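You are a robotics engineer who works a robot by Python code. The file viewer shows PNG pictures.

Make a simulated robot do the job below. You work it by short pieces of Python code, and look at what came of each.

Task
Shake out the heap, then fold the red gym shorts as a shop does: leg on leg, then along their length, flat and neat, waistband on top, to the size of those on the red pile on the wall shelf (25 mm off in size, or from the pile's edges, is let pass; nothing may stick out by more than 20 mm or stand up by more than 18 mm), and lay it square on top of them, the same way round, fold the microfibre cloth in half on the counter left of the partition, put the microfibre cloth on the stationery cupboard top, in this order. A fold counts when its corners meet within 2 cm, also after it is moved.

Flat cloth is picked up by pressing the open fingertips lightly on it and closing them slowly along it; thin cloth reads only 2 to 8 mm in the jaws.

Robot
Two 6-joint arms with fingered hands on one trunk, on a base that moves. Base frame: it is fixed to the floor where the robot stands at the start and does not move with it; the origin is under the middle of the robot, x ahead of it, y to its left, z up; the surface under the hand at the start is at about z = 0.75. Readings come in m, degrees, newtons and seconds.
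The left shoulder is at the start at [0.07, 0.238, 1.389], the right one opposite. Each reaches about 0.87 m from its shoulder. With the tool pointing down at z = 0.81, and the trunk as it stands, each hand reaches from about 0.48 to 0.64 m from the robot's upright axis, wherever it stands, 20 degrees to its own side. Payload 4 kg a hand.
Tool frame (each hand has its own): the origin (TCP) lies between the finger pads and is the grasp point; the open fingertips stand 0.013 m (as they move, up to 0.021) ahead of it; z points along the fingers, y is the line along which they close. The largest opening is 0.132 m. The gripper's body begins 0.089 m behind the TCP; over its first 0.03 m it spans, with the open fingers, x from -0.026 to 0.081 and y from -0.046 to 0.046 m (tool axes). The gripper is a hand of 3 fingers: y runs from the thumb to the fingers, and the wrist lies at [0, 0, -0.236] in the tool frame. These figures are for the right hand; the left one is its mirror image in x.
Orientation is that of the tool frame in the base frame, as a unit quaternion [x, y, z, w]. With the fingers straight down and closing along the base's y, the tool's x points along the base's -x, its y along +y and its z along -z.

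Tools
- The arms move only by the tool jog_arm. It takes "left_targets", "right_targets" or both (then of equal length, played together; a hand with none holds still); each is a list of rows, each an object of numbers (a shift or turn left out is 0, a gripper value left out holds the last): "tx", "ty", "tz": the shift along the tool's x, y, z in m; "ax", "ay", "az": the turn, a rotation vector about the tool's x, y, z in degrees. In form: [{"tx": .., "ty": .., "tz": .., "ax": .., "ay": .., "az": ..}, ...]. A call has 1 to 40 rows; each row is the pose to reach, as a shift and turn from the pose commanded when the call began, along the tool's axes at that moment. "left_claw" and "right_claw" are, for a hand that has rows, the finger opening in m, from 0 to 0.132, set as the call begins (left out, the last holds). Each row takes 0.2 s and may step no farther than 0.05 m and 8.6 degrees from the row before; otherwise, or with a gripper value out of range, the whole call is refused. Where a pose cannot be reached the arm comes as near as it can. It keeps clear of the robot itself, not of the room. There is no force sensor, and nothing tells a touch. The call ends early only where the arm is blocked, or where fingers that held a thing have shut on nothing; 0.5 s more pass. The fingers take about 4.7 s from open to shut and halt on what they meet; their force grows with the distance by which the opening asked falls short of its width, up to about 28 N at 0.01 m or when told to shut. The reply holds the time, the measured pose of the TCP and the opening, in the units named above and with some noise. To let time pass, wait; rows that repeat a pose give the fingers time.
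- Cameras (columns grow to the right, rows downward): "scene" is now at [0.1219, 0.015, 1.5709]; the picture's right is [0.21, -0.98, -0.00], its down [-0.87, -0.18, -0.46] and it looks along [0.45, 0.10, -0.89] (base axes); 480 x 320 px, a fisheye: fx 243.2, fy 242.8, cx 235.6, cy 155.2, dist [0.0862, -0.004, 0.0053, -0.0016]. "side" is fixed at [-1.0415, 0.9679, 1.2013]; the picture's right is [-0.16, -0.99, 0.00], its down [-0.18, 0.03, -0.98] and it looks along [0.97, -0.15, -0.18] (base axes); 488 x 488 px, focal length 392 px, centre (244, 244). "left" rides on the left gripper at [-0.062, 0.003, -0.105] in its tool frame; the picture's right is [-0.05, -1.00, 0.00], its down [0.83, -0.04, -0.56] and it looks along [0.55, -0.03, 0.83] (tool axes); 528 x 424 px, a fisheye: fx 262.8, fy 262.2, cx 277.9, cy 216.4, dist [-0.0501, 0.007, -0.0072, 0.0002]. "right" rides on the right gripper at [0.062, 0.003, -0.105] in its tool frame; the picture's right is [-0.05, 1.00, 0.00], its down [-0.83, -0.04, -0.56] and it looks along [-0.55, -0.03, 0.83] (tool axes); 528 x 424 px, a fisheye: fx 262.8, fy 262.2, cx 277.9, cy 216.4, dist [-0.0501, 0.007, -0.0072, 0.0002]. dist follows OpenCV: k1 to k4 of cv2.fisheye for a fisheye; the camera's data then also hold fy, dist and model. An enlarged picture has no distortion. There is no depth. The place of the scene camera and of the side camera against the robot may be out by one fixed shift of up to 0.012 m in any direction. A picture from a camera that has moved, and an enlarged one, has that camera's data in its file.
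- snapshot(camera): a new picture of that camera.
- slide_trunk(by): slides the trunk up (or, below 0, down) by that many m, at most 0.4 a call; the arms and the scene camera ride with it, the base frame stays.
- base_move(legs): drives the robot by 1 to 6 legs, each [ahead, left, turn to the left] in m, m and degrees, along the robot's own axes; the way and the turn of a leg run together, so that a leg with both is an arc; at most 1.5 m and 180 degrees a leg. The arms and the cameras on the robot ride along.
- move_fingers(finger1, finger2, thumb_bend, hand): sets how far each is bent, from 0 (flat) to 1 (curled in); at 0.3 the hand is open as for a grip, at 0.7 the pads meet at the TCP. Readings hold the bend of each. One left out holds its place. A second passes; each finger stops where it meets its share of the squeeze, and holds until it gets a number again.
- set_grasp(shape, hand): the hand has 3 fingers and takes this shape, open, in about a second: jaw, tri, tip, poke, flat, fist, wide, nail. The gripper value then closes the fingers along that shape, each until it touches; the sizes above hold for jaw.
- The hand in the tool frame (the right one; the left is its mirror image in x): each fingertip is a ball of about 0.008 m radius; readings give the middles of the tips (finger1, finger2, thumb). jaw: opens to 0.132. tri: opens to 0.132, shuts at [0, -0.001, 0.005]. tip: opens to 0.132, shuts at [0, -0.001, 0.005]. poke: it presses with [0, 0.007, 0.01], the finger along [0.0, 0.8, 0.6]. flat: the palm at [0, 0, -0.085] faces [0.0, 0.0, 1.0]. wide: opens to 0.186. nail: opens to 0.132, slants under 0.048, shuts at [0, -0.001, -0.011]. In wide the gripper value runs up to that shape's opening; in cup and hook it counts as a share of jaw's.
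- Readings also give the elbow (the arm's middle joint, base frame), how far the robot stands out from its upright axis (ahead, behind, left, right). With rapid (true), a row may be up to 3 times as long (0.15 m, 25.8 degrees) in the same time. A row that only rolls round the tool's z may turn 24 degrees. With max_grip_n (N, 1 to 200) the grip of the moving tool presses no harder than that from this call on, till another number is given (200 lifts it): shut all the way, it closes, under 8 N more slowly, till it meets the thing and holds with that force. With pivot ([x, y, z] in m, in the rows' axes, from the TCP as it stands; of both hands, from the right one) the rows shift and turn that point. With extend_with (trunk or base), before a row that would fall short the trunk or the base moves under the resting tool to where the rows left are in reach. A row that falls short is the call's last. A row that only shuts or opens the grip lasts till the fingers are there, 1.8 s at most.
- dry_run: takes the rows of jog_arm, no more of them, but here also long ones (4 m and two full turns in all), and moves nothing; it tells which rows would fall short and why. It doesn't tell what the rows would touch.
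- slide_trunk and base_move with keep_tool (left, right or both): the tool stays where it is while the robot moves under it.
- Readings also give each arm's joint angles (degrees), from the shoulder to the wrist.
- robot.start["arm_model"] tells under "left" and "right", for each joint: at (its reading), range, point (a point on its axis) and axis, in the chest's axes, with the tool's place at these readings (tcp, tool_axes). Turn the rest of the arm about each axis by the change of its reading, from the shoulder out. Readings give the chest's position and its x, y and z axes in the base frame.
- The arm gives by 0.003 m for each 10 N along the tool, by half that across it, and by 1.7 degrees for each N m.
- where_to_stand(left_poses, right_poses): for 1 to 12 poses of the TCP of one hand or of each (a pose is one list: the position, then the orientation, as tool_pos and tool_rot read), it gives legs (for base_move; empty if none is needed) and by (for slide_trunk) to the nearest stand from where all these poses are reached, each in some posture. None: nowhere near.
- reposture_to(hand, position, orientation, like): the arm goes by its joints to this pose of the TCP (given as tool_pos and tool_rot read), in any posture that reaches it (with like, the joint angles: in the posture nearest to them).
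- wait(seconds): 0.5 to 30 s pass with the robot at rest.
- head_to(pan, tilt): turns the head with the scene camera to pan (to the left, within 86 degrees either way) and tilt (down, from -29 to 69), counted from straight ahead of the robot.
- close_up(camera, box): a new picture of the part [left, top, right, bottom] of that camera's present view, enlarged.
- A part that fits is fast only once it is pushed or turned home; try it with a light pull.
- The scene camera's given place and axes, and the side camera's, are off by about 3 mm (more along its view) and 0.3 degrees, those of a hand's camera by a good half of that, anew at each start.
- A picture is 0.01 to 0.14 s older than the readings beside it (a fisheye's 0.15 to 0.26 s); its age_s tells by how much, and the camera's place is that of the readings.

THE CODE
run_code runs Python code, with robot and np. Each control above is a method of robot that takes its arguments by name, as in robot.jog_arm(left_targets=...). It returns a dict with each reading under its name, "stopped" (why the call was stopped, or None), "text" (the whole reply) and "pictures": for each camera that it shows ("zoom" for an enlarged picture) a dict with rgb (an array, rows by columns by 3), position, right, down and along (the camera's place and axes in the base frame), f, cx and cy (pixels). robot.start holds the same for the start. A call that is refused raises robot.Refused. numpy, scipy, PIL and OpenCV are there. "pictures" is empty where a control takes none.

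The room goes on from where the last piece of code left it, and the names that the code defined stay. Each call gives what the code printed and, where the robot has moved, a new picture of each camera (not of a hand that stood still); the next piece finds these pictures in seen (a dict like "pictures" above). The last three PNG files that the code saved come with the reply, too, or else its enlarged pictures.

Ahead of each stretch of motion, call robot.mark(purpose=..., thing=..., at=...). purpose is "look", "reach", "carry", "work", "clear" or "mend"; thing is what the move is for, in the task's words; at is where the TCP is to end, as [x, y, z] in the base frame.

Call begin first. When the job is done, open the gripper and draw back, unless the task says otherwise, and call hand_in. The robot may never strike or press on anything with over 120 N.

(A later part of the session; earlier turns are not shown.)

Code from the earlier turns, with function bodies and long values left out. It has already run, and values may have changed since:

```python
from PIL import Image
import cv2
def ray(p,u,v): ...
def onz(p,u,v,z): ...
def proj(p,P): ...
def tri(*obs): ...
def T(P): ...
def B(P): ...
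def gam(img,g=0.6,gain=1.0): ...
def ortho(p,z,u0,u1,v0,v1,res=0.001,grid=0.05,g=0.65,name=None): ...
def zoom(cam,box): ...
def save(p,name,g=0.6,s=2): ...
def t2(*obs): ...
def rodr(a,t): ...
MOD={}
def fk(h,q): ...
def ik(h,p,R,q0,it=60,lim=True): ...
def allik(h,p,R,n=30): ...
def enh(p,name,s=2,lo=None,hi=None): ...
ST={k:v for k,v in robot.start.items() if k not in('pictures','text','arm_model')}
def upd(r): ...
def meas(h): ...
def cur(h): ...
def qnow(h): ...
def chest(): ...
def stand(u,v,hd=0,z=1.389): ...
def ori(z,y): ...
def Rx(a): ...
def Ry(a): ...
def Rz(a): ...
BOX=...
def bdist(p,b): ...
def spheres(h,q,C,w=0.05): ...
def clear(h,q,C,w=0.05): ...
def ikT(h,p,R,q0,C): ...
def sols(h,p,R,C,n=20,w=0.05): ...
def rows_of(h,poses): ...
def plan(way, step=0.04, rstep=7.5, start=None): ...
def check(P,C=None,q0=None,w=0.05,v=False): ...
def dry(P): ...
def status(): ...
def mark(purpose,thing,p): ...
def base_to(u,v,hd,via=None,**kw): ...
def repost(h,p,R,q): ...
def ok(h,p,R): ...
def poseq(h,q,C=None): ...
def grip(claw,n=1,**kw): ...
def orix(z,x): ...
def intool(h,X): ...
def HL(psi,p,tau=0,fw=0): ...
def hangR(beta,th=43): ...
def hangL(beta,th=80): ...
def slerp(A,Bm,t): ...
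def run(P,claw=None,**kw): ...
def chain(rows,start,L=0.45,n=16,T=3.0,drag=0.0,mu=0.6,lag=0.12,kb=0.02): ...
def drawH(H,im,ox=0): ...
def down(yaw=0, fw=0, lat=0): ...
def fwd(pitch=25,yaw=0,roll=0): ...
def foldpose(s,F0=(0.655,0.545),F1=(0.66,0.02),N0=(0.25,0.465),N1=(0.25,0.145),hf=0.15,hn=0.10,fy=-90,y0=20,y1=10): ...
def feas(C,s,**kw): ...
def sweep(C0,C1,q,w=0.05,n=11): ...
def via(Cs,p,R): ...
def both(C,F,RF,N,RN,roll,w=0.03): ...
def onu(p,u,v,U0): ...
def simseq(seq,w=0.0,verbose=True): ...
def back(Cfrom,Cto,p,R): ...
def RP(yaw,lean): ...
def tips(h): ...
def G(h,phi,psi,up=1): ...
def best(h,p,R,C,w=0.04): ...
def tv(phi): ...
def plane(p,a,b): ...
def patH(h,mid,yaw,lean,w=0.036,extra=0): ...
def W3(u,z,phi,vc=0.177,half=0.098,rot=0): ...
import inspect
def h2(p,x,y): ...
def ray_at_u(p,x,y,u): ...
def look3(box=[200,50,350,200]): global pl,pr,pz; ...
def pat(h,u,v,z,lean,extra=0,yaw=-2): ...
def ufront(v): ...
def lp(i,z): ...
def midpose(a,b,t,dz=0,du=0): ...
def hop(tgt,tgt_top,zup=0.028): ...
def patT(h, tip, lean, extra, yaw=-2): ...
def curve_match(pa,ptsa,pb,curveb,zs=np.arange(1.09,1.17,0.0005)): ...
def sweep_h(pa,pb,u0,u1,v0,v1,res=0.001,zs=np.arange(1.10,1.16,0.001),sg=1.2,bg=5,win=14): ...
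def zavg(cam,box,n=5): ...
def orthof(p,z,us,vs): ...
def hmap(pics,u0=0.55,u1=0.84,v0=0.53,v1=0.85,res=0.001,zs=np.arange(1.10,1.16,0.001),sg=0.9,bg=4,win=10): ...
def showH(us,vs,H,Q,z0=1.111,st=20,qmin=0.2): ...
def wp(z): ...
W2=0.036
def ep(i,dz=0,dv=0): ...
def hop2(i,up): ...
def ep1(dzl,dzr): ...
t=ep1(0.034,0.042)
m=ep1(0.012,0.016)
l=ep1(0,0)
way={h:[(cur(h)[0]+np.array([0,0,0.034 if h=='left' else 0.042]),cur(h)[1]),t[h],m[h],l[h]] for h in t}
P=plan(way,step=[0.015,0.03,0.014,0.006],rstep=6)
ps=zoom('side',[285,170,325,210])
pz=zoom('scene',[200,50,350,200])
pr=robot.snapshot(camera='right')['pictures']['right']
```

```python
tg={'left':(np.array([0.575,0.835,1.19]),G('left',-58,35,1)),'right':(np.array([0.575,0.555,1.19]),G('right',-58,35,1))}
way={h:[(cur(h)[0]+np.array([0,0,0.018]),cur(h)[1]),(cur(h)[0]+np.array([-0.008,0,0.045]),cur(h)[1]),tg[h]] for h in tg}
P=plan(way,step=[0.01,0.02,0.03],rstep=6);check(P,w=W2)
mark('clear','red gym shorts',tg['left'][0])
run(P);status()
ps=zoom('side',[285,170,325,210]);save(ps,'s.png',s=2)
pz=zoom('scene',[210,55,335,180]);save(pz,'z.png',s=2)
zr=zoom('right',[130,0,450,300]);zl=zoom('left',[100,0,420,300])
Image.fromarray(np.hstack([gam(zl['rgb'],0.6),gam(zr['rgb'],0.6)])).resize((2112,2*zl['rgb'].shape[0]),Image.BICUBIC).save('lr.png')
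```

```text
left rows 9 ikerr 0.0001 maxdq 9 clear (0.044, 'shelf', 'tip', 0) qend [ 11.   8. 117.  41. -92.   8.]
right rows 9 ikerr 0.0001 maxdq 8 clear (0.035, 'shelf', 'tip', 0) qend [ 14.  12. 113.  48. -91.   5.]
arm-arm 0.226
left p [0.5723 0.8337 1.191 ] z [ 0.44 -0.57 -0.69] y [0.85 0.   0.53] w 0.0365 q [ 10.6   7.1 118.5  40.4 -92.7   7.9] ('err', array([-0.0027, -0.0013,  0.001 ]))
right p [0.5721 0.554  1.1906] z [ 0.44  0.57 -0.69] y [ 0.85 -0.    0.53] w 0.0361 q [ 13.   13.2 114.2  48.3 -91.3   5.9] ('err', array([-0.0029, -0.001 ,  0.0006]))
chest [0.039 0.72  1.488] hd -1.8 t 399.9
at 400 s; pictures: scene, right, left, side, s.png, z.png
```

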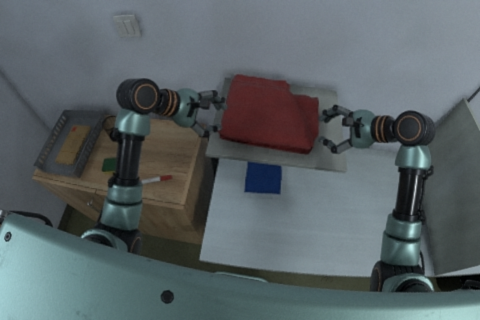

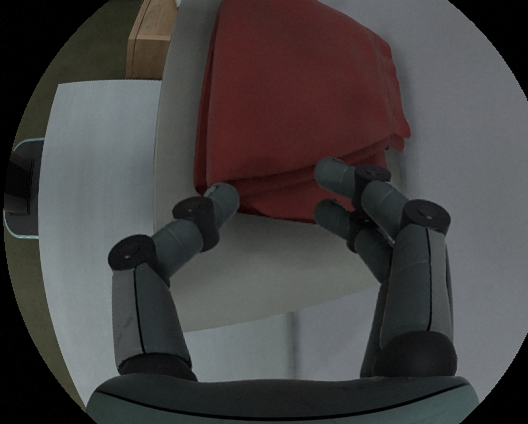

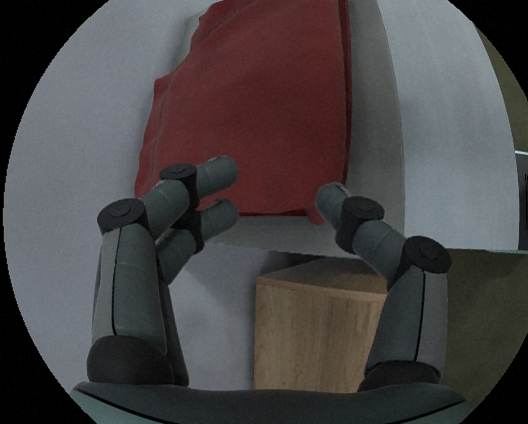

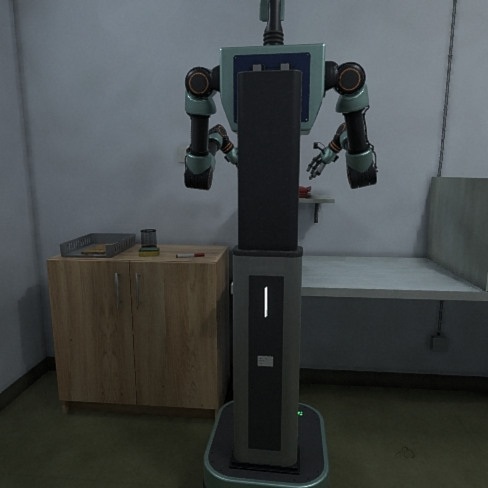

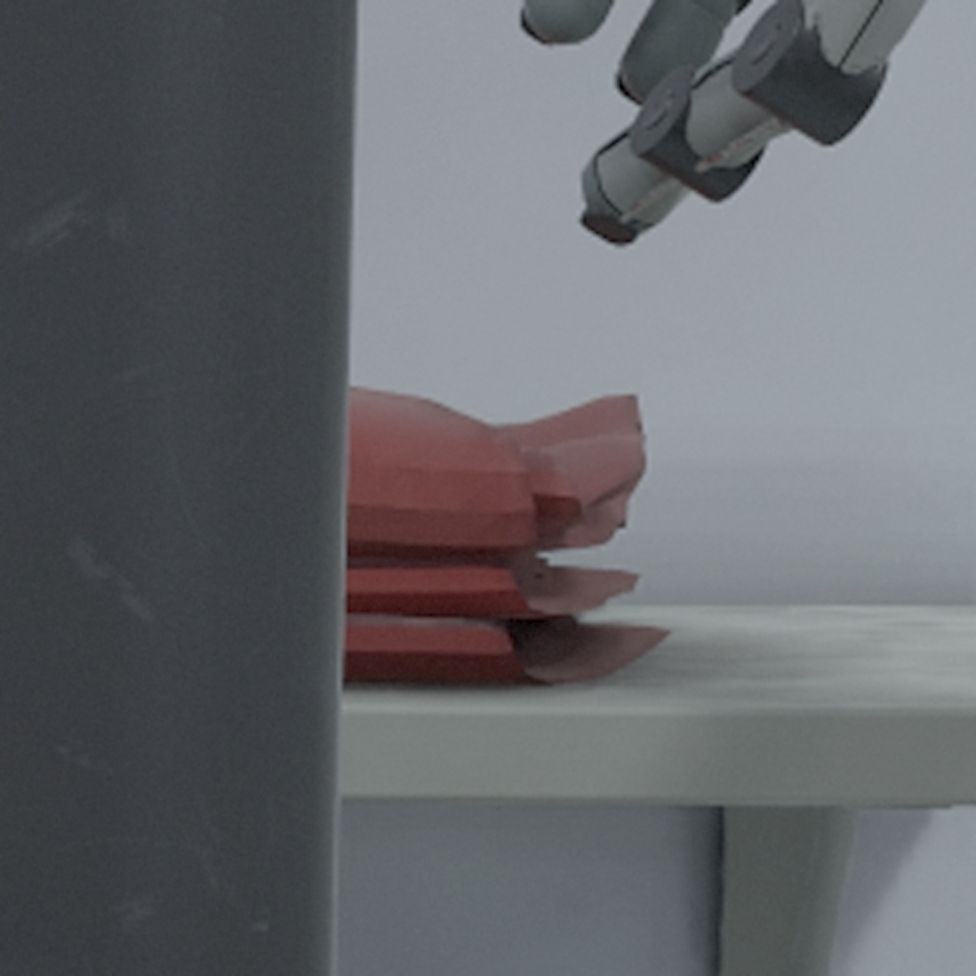

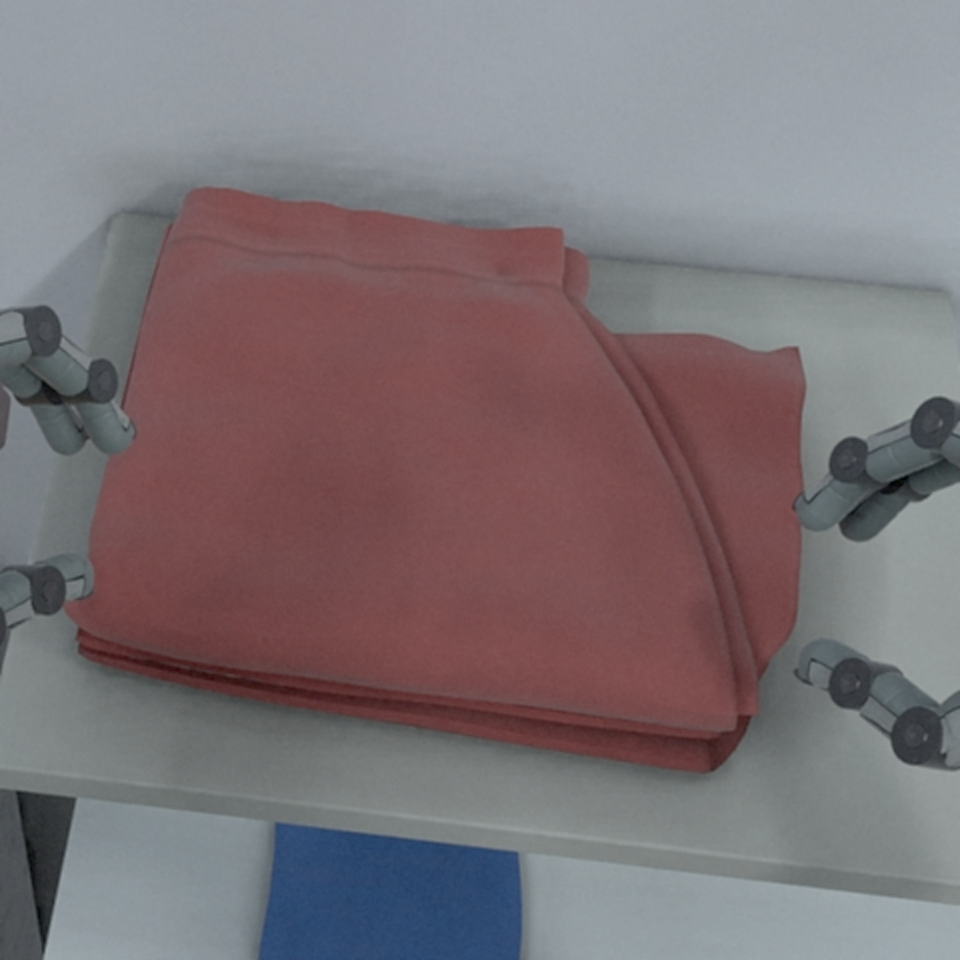

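```python
A=zavg('right',[170,0,430,240],4);A2=zavg('left',[120,0,380,240],4);A3=zavg('scene',[215,60,335,170],4)
us,vs,H,Q=hmap([A,A2,A3]);showH(us,vs,H,Q,qmin=0.17)
save(A|{'rgb':A['rgb'].astype(np.uint8)},'r.png');save(A2|{'rgb':A2['rgb'].astype(np.uint8)},'l.png')
im=ortho(pz,1.13,0.52,0.88,0.50,0.88,res=0.0004,grid=0.02,name='o.png')
```

```text
840  820  800  780  760  740  720  700  680  660  640  620  600  580  560  540
0.830    .   -7    .   18    .   17   17    .    .   -5    .    .    .    .    .    .
0.810    .   -7   19   18    .   18    .    .   17   14   14    .    .    .    .    .
0.790    .    .    .    .    .    .    .    .   17   16   15    .    .    .   -4   -6
0.770    .    .    .   12   13    .   22    .   18   18   19   -1   11    0    4   -1
0.750    .    .   39    .   26   24   24    .   42   21   20   20   15   15   10   10
0.730    .    .    .    .   26   25    .   24   23   18   21   22    3   14   11    6
0.710   -3   20    .    .    .    .    .    .   24   19   23   23   24   13    8   13
0.690    .   17    .    .    .    .   16    .    .   20   19   23   22    4   13   14
0.670    .    .    .    .    .   18   18    .    .   21   17   23   23   15   21   13
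0.650   -8   20   21    .    .   19   19   17    .    .    .   23   22   15   14   13
0.630   18   19    .   19    .    .   15    .    .   25   24   23   22   21   14   -2
0.610   20   23    .   18    .    .    .    .   22   25    .    .   22   20   13   12
0.590    .  -11    .   26    .    .    .    .   22   24   25    .   22   20   13    .
0.570    8    8   24   17   -5    5    7    4    4   -4   10   -5   -3   14   14    .
at 400 s; pictures: r.png, l.png, o.png
```

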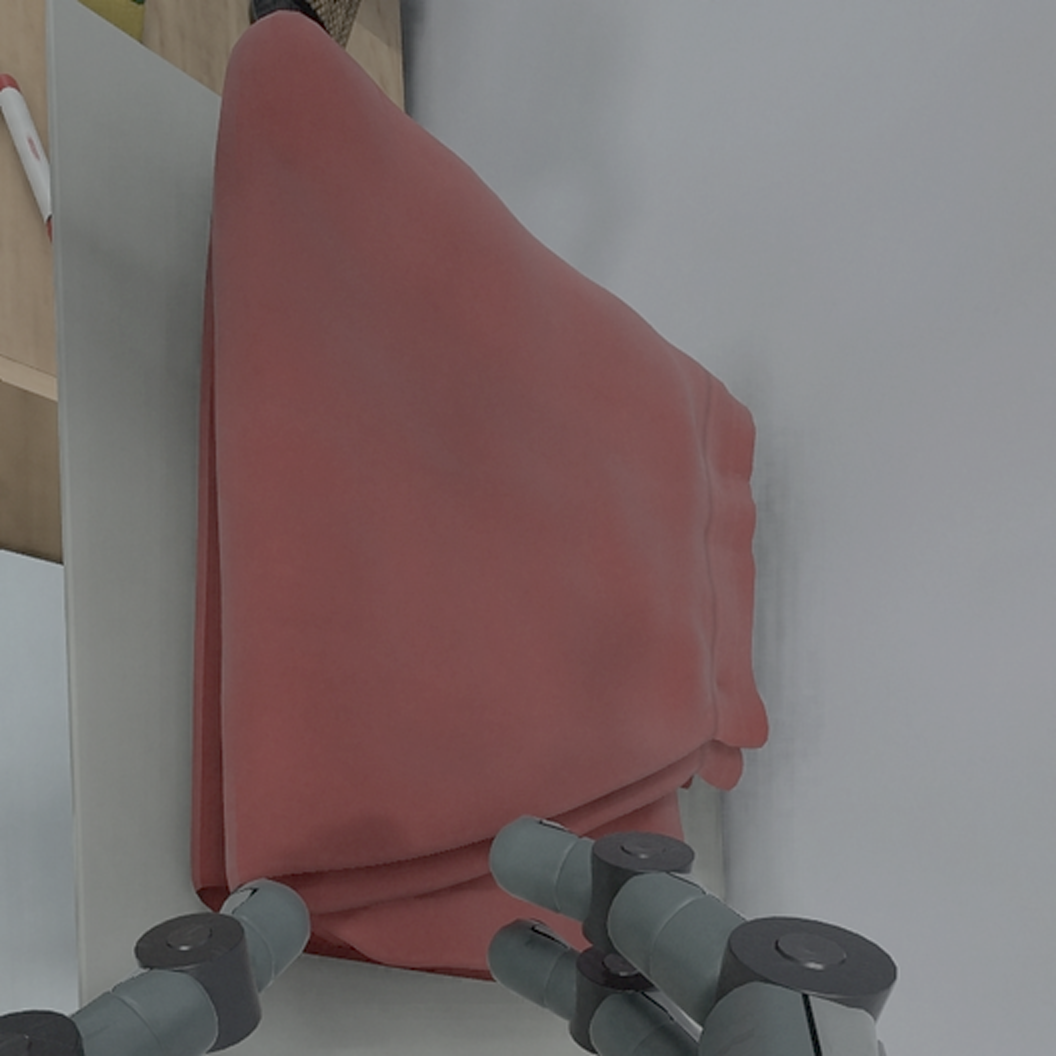

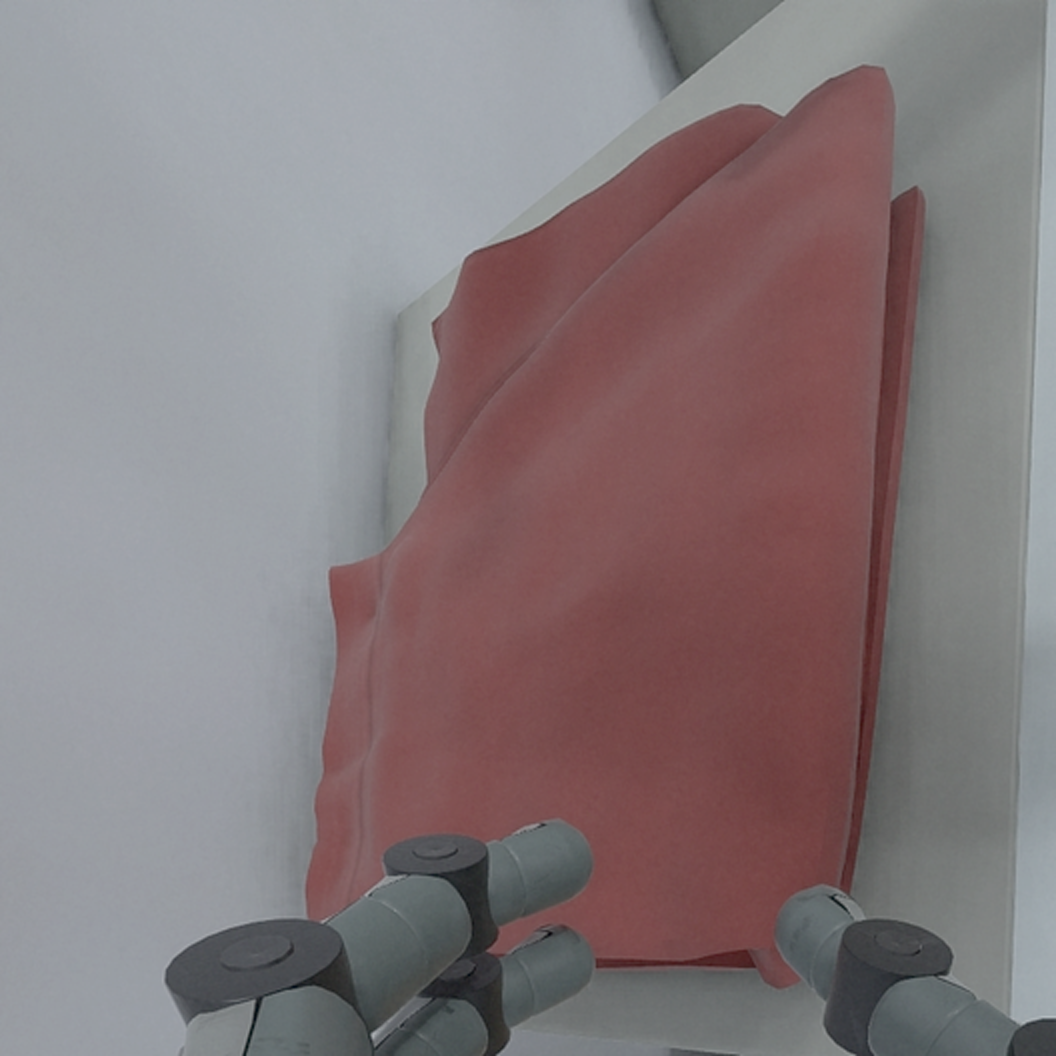

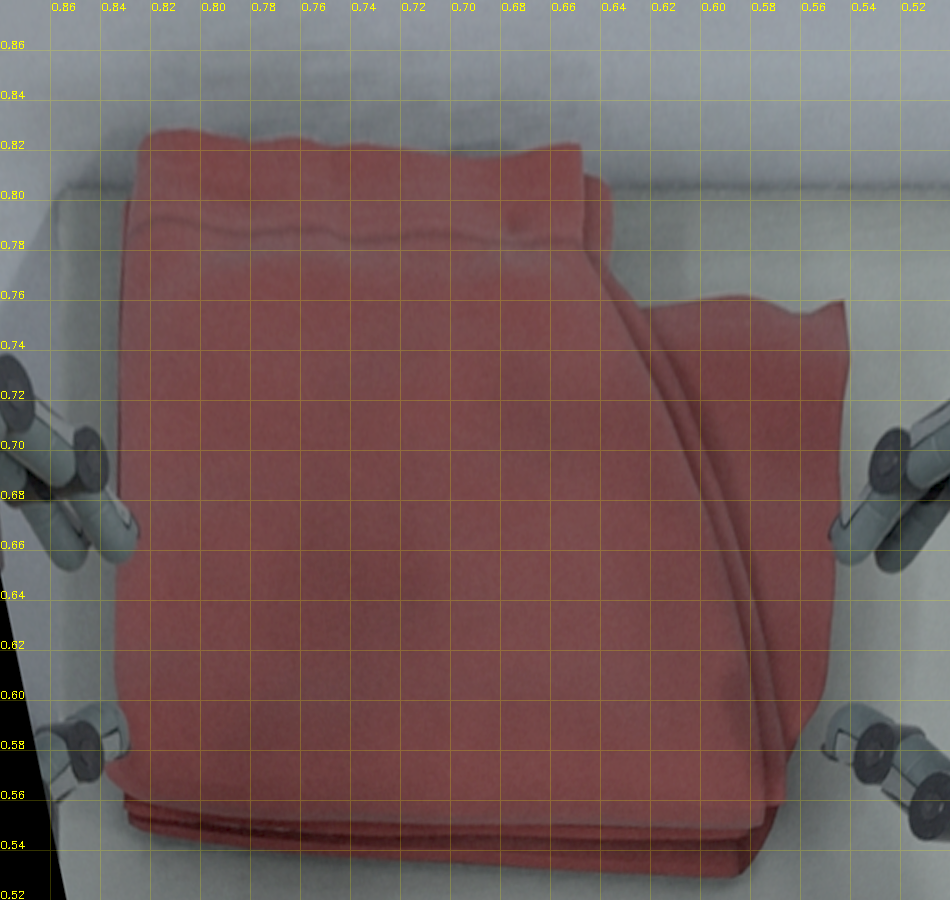

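```python
def boxfor(cam,pic,u0,u1,v0,v1,z=1.132,m=4):
    X=B(np.array([[u,v,z] for u in (u0,(u0+u1)/2,u1) for v in (v0,(v0+v1)/2,v1)]));px=proj(pic,X);H_,W_=pic['rgb'].shape[:2]
    b=[max(0,int(px[:,0].min()-m)),max(0,int(px[:,1].min()-m)),min(W_,int(px[:,0].max()+m)),min(H_,int(px[:,1].max()+m))]
    return b if b[2]-b[0]>12 and b[3]-b[1]>12 else None
def fullmap(cams=('left','right','scene'),n=3):
    base={c:robot.snapshot(camera=c)['pictures'][c] for c in cams}
    US=np.arange(0.84,0.54,-0.001);VS=np.arange(0.85,0.53,-0.001);HH=np.zeros((len(US),len(VS)));QQ=HH.copy()
    for iu in range(3):
        for iv in range(2):
            u1=0.84-0.1*iu;u0=u1-0.1;v1=0.85-0.16*iv;v0=v1-0.16;pics=[]
            for c in cams:
                b=boxfor(c,base[c],u0-0.015,u1+0.015,v0-0.015,v1+0.015)
                if b:pics.append(zavg(c,b,n))
            us,vs,H,Q=hmap(pics,u0-0.02,u1+0.02,v0-0.02,v1+0.02,res=0.0005,zs=np.arange(1.115,1.148,0.0005),sg=1.2,bg=5,win=16)
            HH[100*iu:100*iu+100,160*iv:160*iv+160]=H[40:240:2,40:360:2];QQ[100*iu:100*iu+100,160*iv:160*iv+160]=Q[40:240:2,40:360:2]
    return US[:300],VS[:320],HH[:300,:320],QQ[:300,:320]
import time;t0=time.time()
us,vs,H,Q=fullmap();showH(us,vs,H,Q,qmin=0.15);print(np.percentile(Q,[10,50,90]),time.time()-t0)
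im=cv2.applyColorMap(np.clip((H-1.115)/0.03*255,0,255).astype(np.uint8),cv2.COLORMAP_JET)[...,::-1].copy();im[Q<0.15]=0
Image.fromarray(im).resize((960,900),Image.NEAREST).save('h.png')
```

```text
840  820  800  780  760  740  720  700  680  660  640  620  600  580  560  540
0.830    .    .    .   17    .    .    .    .    .    .    .    .    .    .    .    .
0.810    .   20    .   17    .   16   17    4   18    .   14    .    .    .    .    .
0.790    .   21    .    8    .   18   20    7   18   18   15    .    .    .    .    .
0.770    .    .   31   18   21   20   22    .    .   19   19    .    9    6    5    .
0.750    .    .    .    .    .    .    .    .    .    .   19   19   15   10   11    9
0.730   10    .    .    .    .    .    .    .   21    .   20   22    4   18   19   20
0.710   10   10    .    .    .    .    .    .    .    .    .   22   24   11   16    .
0.690   10   11    .    .    .    .    .    .    .    .    .   22   22   13    .   13
0.670    .   16    .    .    .    .    .    .    .    .   18   22   22   15    .   13
0.650   14   19    .    .    .    .    .    .    .    .    .    .   21   14   13    9
0.630    .   19    .    .    .    .    .    .    .    .    .    .   21   20   14   13
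0.610    .    .    .    .    .    .    .    .    .    .    .    .   22   19   12   10
0.590    .    .    .    .    .    .    .    .   22    .    .    .   21   19   16    .
0.570    .    .   20   18    5    6    5    4    5    7    7    7   24   19   36    .
0.550    .    .   36   36    7    7    7   26   28   27   12   13   25   25    .    .
[0.0415 0.123  0.318 ] 45.58345985412598
at 400 s; pictures: h.png
```

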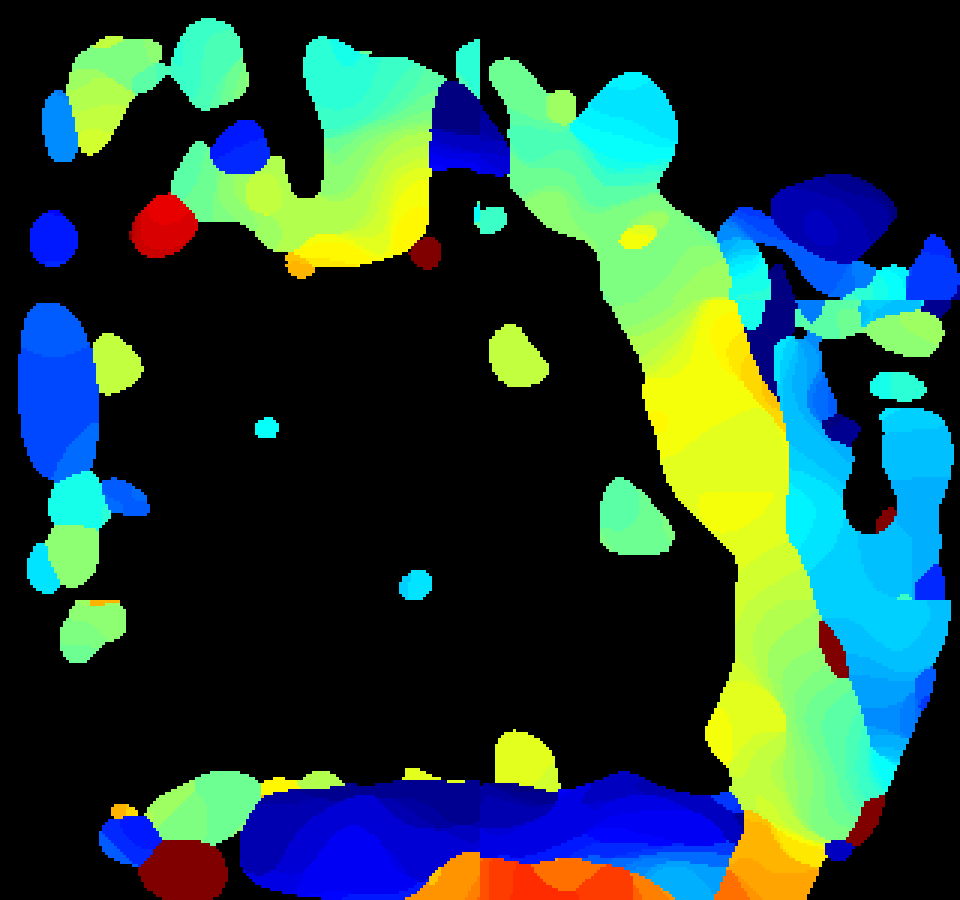

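```python
pc=zoom('scene',[230,140,300,210]);save(pc,'c.png',s=2)
ps2=zoom('side',[295,185,345,235]);save(ps2,'s.png',s=2)
pk=zoom('side',[50,200,240,290]);save(pk,'k.png',s=2)
print(T(np.array(ps2['position'])))
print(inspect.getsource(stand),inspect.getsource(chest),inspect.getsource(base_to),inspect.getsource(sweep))
print(ST.keys())
```

```text
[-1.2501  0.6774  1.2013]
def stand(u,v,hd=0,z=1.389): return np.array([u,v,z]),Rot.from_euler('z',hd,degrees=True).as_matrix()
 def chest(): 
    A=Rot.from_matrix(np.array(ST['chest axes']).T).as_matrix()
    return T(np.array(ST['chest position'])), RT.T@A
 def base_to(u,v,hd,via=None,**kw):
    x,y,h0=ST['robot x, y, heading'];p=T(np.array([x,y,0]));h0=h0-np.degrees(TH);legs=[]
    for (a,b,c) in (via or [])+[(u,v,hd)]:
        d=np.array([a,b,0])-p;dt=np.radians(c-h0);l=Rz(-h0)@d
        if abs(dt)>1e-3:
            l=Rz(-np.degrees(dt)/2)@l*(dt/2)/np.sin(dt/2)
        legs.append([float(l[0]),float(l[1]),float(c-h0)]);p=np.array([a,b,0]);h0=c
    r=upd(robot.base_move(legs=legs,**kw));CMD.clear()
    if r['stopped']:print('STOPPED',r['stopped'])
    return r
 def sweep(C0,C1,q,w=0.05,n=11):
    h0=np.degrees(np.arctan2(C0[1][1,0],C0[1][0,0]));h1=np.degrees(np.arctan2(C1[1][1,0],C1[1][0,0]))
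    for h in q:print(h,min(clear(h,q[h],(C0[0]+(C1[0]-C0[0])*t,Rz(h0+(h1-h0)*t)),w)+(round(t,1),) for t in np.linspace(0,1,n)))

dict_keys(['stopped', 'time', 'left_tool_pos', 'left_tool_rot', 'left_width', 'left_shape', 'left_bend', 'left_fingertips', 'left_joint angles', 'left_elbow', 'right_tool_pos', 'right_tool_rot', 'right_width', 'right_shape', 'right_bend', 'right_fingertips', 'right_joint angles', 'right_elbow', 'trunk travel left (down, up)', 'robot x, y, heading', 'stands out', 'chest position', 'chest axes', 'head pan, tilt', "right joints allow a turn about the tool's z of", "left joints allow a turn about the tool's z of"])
at 400 s; pictures: c.png, s.png, k.png
```

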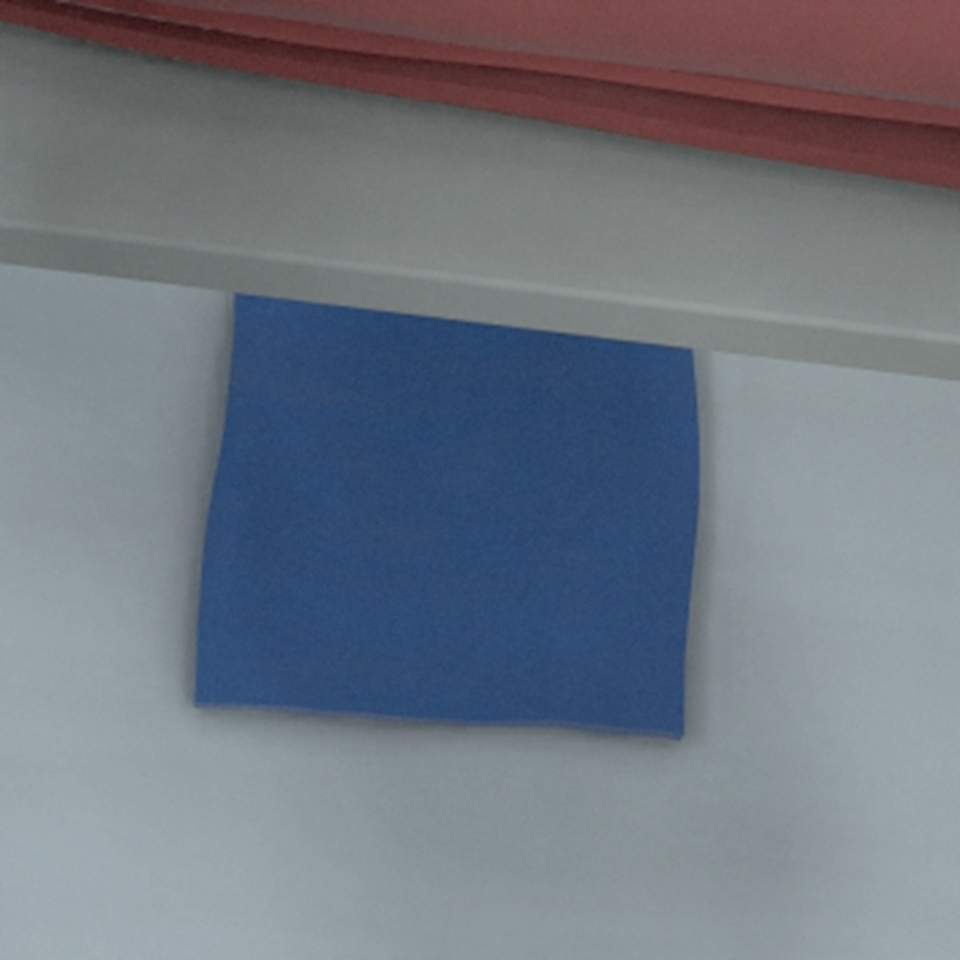

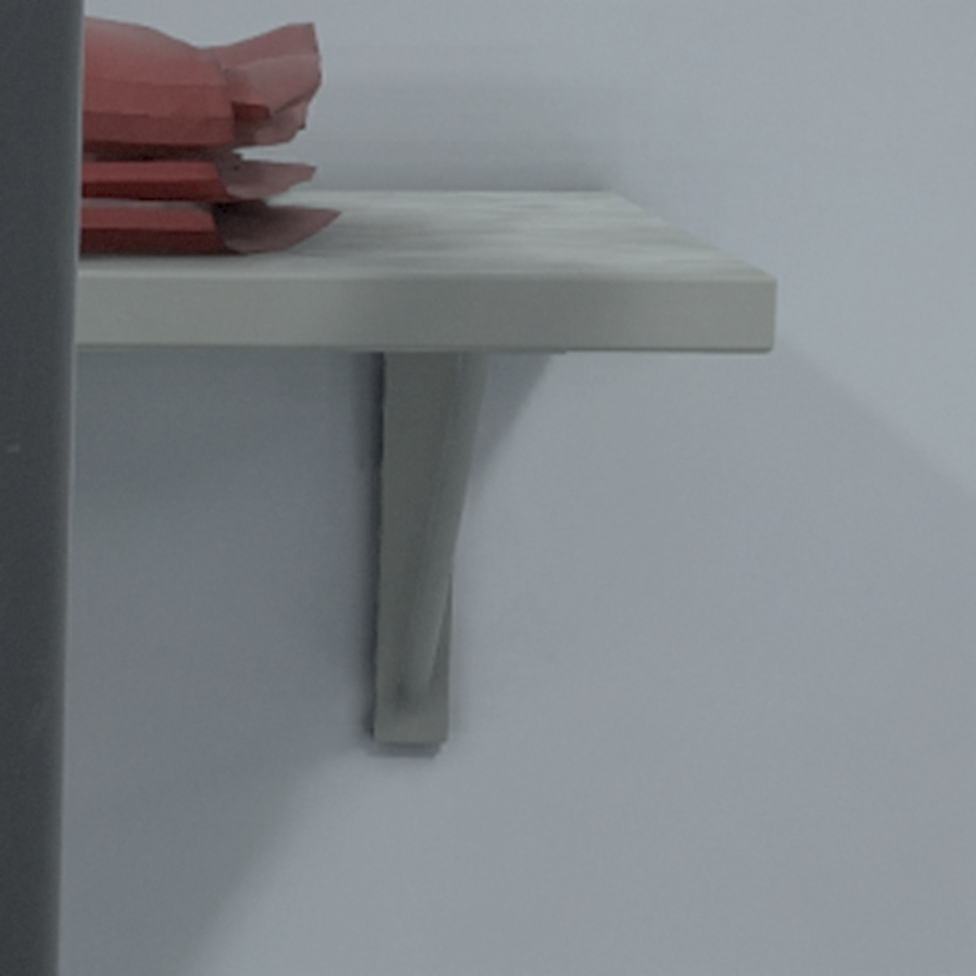

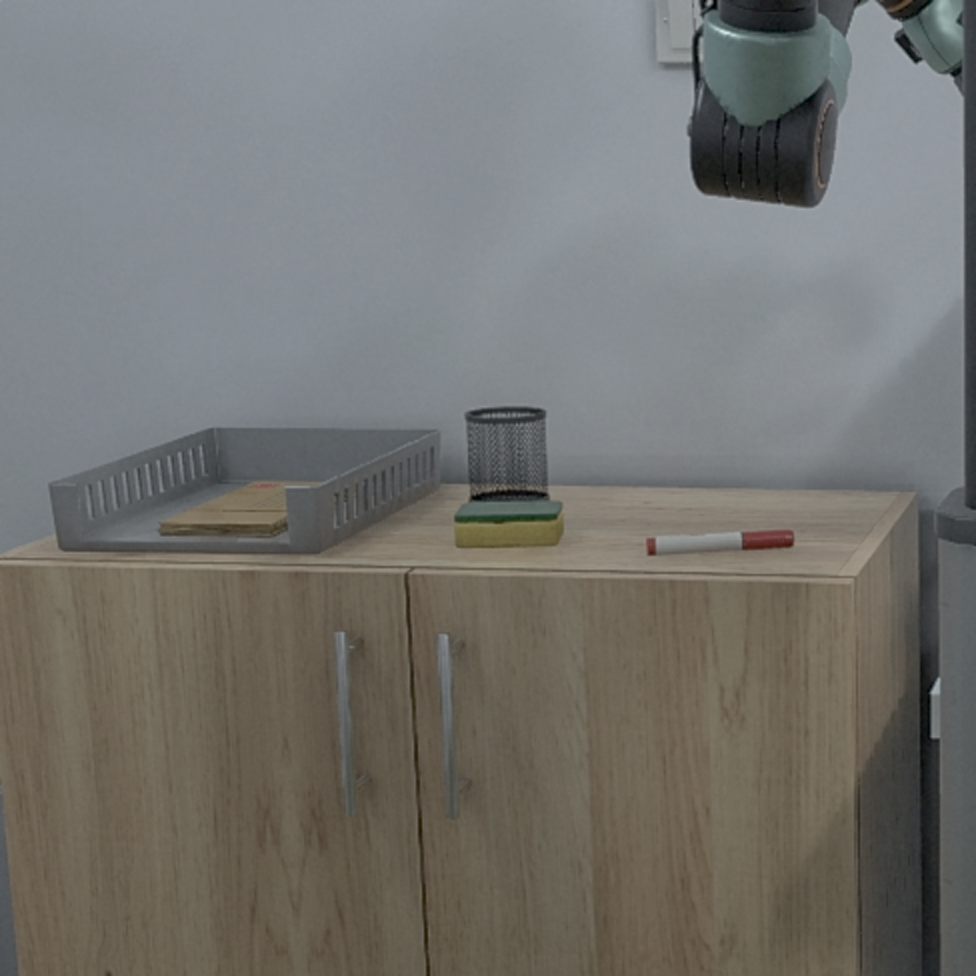

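```python
pk2=zoom('scene',[30,90,220,240]);save(pk2,'k2.png',s=2)
for n,(x,y,u) in dict(plateL=(375,740,0.858),plateR=(447,740,0.858),strutlow=(410,690,0.855),shelfR=(776,280,0.52),shelfBR=(608,191,0.86),under=(700,350,0.52)).items():print(n,np.round(ray_at_u(ps2,x/2,y/2,u),3))
for u in (0.6,0.65,0.7,0.75):print(u,np.round(ray_at_u(ps2,474/2,353/2,u),3),np.round(ray_at_u(ps2,565/2,352/2,u),3))
for n,(x,y) in dict(nl=(196,705),nr=(683,739),ml=(222,440),mr=(699,460),l2=(235,295),r2=(692,350)).items():print(n,np.round(T(onz(pc,x/2,y/2,0.754)),3))
```

```text
plateL [0.858 0.502 0.937]
plateR [0.858 0.483 0.937]
strutlow [0.855 0.494 0.951]
shelfR [0.52  0.444 1.085]
shelfBR [0.86  0.445 1.087]
under [0.52  0.46  1.069]
0.6 [0.6   0.503 1.062] [0.6   0.482 1.063]
0.65 [0.65  0.499 1.059] [0.65  0.477 1.059]
0.7 [0.7   0.494 1.055] [0.7   0.472 1.055]
0.75 [0.75  0.489 1.051] [0.75  0.466 1.051]
nl [0.559 0.748 0.754]
nr [0.569 0.6   0.754]
ml [0.651 0.751 0.754]
mr [0.665 0.599 0.754]
l2 [0.705 0.753 0.754]
r2 [0.705 0.603 0.754]
at 400 s; pictures: k2.png
```

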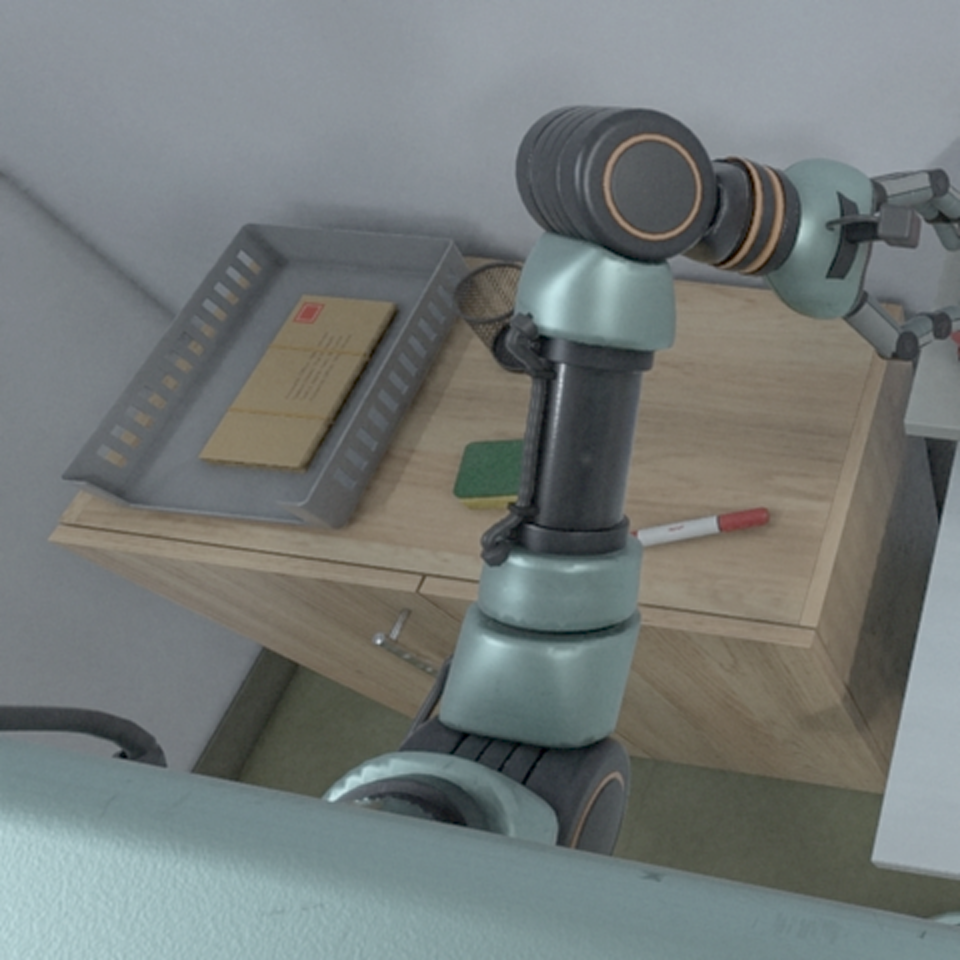

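```python
for n,a,b in [('cup FR',(812,628),(853,577)),('cup BR',(908,306),(917,492)),('door mid',(424,576),(410,569)),('marker cap',(768,516),(793,538)),('marker mid',(720,523),(742,541)),('sponge FL',(455,492),(456,516)),('tray FR',(300,505),(318,489)),('tray BR',(452,241),(439,431)),('cup rim L',(456,292),(466,412))]:
    print(n,t2(h2(pk2,*a),h2(pk,*b)))
def onzT(p,x,y,z): return np.round(T(onz(p,x/2,y/2,z)),3)
print('marker end',onzT(pk,646,546,0.83),'sponge R',onzT(pk,560,545,0.822),onzT(pk,564,528,0.822),'cup base',onzT(pk,548,498,0.822))
BOX['br1']=([0.70,0.478,1.02],[0.865,0.507,1.066]);BOX['br1b']=([0.77,0.478,0.935],[0.865,0.507,1.066])
BOX['br2']=([0.70,0.80,1.02],[0.865,0.83,1.066]);BOX['br2b']=([0.77,0.80,0.935],[0.865,0.83,1.066])
BOX['pile']=([0.555,0.53,1.08],[0.83,0.842,1.138])
qq={h:qnow(h) for h in MOD}
for zc in (1.15,1.2,1.25,1.3):
  for ub in (0.04,):
    C=stand(ub,0.72,-1.8,zc)
    for h,v,ln in (('left',0.728,42),('right',0.622,33)):
        p,R=patH(h,(0.64,v,0.76),0,ln,w=0.03)
        q,e=ikT(h,p,R,qq[h],C);print(zc,ub,h,np.round(q),round(e,4),clear(h,q,C,0.03))
```

```text
cup FR (array([0.4504, 0.9688, 0.8046]), [0.0019, 0.0019])
cup BR (array([0.8489, 0.962 , 0.8056]), [0.0023, 0.0023])
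door mid (array([0.4491, 1.3662, 0.8023]), [0.0015, 0.0015])
marker cap (array([0.5549, 1.0411, 0.8159]), [0.0005, 0.0005])
marker mid (array([0.5408, 1.0865, 0.8152]), [0.0008, 0.0008])
sponge FL (array([0.5276, 1.3521, 0.8359]), [0.0004, 0.0004])
tray FR (array([0.4789, 1.4637, 0.8697]), [0.002, 0.002])
tray BR (array([0.8188, 1.4771, 0.8689]), [0.0002, 0.0002])
cup rim L (array([0.7234, 1.4097, 0.9036]), [0.0014, 0.0014])
marker end [0.442 1.149 0.83 ] sponge R [0.475 1.237 0.822] [0.55  1.257 0.822] cup base [0.695 1.319 0.822]
1.15 0.04 left [ 30.  -7.  75.  35. -91.   6.] 0.0002 (0.039, 'cup', 'fore')
1.15 0.04 right [ 33.  -4.  73.  30. -98.   4.] 0.0 (0.042, 'shelf', 'wrist')
1.2 0.04 left [ 29.  -7.  67.  36. -84.   1.] 0.0 (0.064, 'cup', 'fore')
1.2 0.04 right [ 32.  -4.  66.  30. -91.   0.] 0.0 (0.042, 'shelf', 'wrist')
1.25 0.04 left [ 30.  -6.  57.  37. -77.  -5.] 0.0001 (0.066, 'shelf', 'wrist')
1.25 0.04 right [ 32.  -4.  57.  30. -83.  -5.] 0.0001 (0.042, 'shelf', 'wrist')
1.3 0.04 left [ 33.  -5.  41.  40. -68. -13.] 0.0001 (0.053, 'shelf', 'fore')
1.3 0.04 right [ 35.  -3.  43.  32. -73. -10.] 0.0 (0.033, 'shelf', 'fore')
at 400 s; pictures: none, as the robot has not moved
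```

```python
BOX['cup']=([0.445,0.96,0],[0.865,1.8,0.806])
BOX['marker']=([0.50,1.03,0.80],[0.565,1.18,0.826]);BOX['sponge']=([0.52,1.25,0.80],[0.60,1.36,0.838]);BOX['pencup']=([0.68,1.32,0.8],[0.78,1.42,0.906]);BOX['tray']=([0.47,1.455,0.8],[0.83,1.75,0.872])
LN={'left':40,'right':36}
pre={'left':(np.array([0.455,0.765,1.165]),G('left',-58,38,1)),'right':(np.array([0.455,0.60,1.165]),G('right',-58,35,1))}
WP=0.032
def cp(u,z,vl=0.734,vr=0.617,w=WP,extra=0,yaw=0): return {'left':patH('left',(u,vl,z),yaw,LN['left'],w=w,extra=extra),'right':patH('right',(u,vr,z),yaw,LN['right'],w=w,extra=extra)}
C=chest()
simseq([('arm',pre),('base',(C[0][0],C[0][1],-1.8,-0.28)),('arm',cp(0.60,0.81,extra=8)),('arm',cp(0.64,0.757))],w=WP)
P=plan({h:[pre[h]] for h in pre},step=0.03);dry(P)
for h in MOD:print(h,ST[h+'_width'],np.round(ST[h+'_fingertips'],4))
```

```text
left rows 8 ikerr 0.0650 maxdq 4 clear (0.074, 'shelf', 'tip', 2) qend [-11.  -8. 135.  24. -97.  -8.]
right rows 8 ikerr 0.0000 maxdq 3 clear (0.074, 'shelf', 'tip', 2) qend [ -9.   3. 135.  39. -93.   3.]
arm-arm 0.174
left (0.034, 'shelf', 'finger', np.float64(0.4))
right (0.032, 'shelf', 'finger', np.float64(0.5))
after base {'left': array([0.456, 0.765, 0.886]), 'right': array([0.456, 0.6  , 0.886])}
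left rows 9 ikerr 0.0584 maxdq 6 clear (0.015, 'shelf', 'wrist', 6) qend [ 18.  -8.  91.  30. -90.   2.]
right rows 9 ikerr 0.0000 maxdq 6 clear (-0.004, 'shelf', 'wrist', 6) qend [ 20.  -2.  90.  34. -94.   1.]
arm-arm 0.101
left rows 4 ikerr 0.0009 maxdq 7 clear (0.028, 'shelf', 'wrist', 0) qend [ 29.  -7.  65.  34. -84.   1.]
right rows 4 ikerr 0.0000 maxdq 8 clear (0.016, 'shelf', 'wrist', 0) qend [ 32.  -2.  63.  34. -88.  -2.]
arm-arm 0.092
left hand would fall short: row 4, 5 (row 4: the arm would meet the robot's body; short by 0.007 m and 0.0 degrees; no clear posture reaches the last pose from here; it does with the base -0.071 m ahead and -0.071 to the left; it does with the tool turned by [-14.0, -5.0, 0.0] degrees about the base axes; with extend_with the robot looks for a place from which the rows are in reach)
left fingertips at the last pose, as now bent (base frame): [[0.647, 0.609, 1.182], [0.659, 0.626, 1.169], [0.609, 0.629, 1.148]]
right fingertips at the last pose, as now bent (base frame): [[0.612, 0.474, 1.181], [0.615, 0.454, 1.169], [0.568, 0.474, 1.147]]
left 0.0365 [[-0.0118  0.0262  0.0057]
 [ 0.0118  0.0258  0.0054]
 [ 0.0004 -0.0264  0.0039]]
right 0.0361 [[ 0.0117  0.0263  0.0049]
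 [-0.0117  0.026   0.0053]
 [ 0.0002 -0.0282  0.004 ]]
at 400 s; pictures: scene, side
```

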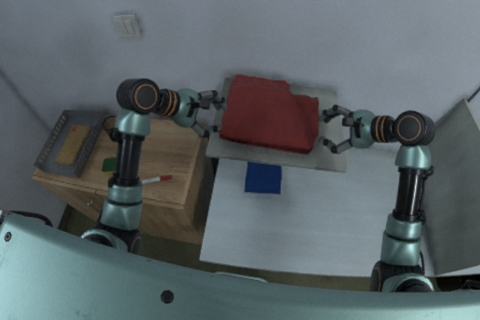

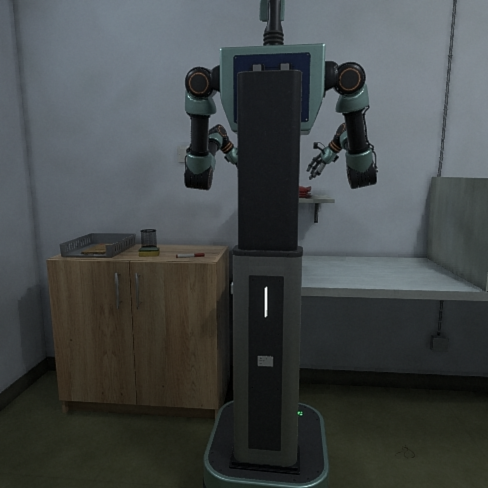

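```python
LN={'left':36,'right':36}
pre={'left':(np.array([0.49,0.80,1.165]),G('left',-56,36,1)),'right':(np.array([0.485,0.635,1.165]),G('right',-56,36,1))}
def tiltp(d,ang,du=0,dz=0):
    # turn both tools about v through their TCP so that the tips point more away from the robot
    return {h:(d[h][0]+np.array([du,0,dz]),Ry(-ang)@d[h][1]) for h in d}
g0=cp(0.64,0.757)
simseq([('arm',pre),('base',(0.01,0.675,0,0)),('base',(0.01,0.675,0,-0.30)),('arm',tiltp(g0,22,-0.05,0.045)),('arm',tiltp(g0,0,0,0.015)),('arm',g0),('arm',tiltp(g0,20,0,0.04)),('arm',tiltp(g0,45,-0.01,0.065)),('arm',tiltp(g0,40,-0.10,0.01))],w=WP)
P=plan({h:[pre[h]] for h in pre},step=0.03);dry(P)
```

```text
left rows 7 ikerr 0.0002 maxdq 3 clear (0.068, 'shelf', 'tip', 4) qend [ -6.  -3. 131.  33. -91.   0.]
right rows 7 ikerr 0.0131 maxdq 4 clear (0.069, 'shelf', 'tip', 3) qend [ -5.  -8. 130.  29. -95.  -6.]
arm-arm 0.153
left (0.073, 'shelf', 'tip', np.float64(0.0))
right (0.073, 'shelf', 'tip', np.float64(0.0))
after base {'left': array([0.459, 0.769, 1.166]), 'right': array([0.459, 0.604, 1.166])}
left (0.032, 'shelf', 'finger', np.float64(0.5))
right (0.03, 'shelf', 'finger', np.float64(0.5))
after base {'left': array([0.459, 0.769, 0.866]), 'right': array([0.459, 0.604, 0.866])}
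left rows 8 ikerr 0.0000 maxdq 5 clear (0.035, 'shelf', 'wrist', 7) qend [ 15.  -8.  96.  29. -83.  -6.]
right rows 8 ikerr 0.0112 maxdq 5 clear (0.035, 'shelf', 'wrist', 7) qend [ 15.  -8.  96.  29. -83.  -6.]
arm-arm 0.092
left rows 3 ikerr 0.0001 maxdq 15 clear (0.03, 'shelf', 'wrist', 0) qend [ 37.  -5.  60.  32. -88.   2.]
right rows 3 ikerr 0.0001 maxdq 15 clear (0.03, 'shelf', 'wrist', 0) qend [ 38.  -5.  60.  32. -88.   2.]
arm-arm 0.092
left rows 1 ikerr 0.0000 maxdq 3 clear (0.052, 'shelf', 'wrist', 0) qend [ 37.  -5.  58.  32. -86.   0.]
right rows 1 ikerr 0.0000 maxdq 3 clear (0.052, 'shelf', 'wrist', 0) qend [ 37.  -5.  58.  32. -86.   0.]
arm-arm 0.092
left rows 3 ikerr 0.0000 maxdq 10 clear (0.032, 'shelf', 'wrist', 2) qend [ 25.  -6.  81.  31. -80.  -6.]
right rows 3 ikerr 0.0000 maxdq 10 clear (0.032, 'shelf', 'wrist', 2) qend [ 25.  -6.  81.  30. -80.  -6.]
arm-arm 0.092
left rows 4 ikerr 0.0000 maxdq 5 clear (0.037, 'shelf', 'wrist', 0) qend [ 11.  -7.  96.  35. -62. -24.]
right rows 4 ikerr 0.0000 maxdq 5 clear (0.037, 'shelf', 'wrist', 0) qend [ 11.  -8.  96.  35. -62. -24.]
arm-arm 0.092
left rows 6 ikerr 0.0048 maxdq 3 clear (0.041, 'counter', 'palm', 5) qend [ -5.  -8. 106.  35. -62. -26.]
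right rows 6 ikerr 0.0085 maxdq 3 clear (0.04, 'counter', 'palm', 5) qend [ -5.  -8. 106.  34. -62. -26.]
arm-arm 0.092
every row is in reach
left fingertips at the last pose, as now bent (base frame): [[0.689, 0.635, 1.182], [0.701, 0.651, 1.171], [0.652, 0.654, 1.147]]
right fingertips at the last pose, as now bent (base frame): [[0.649, 0.5, 1.182], [0.652, 0.48, 1.17], [0.607, 0.501, 1.147]]
at 400 s; pictures: scene, side
```

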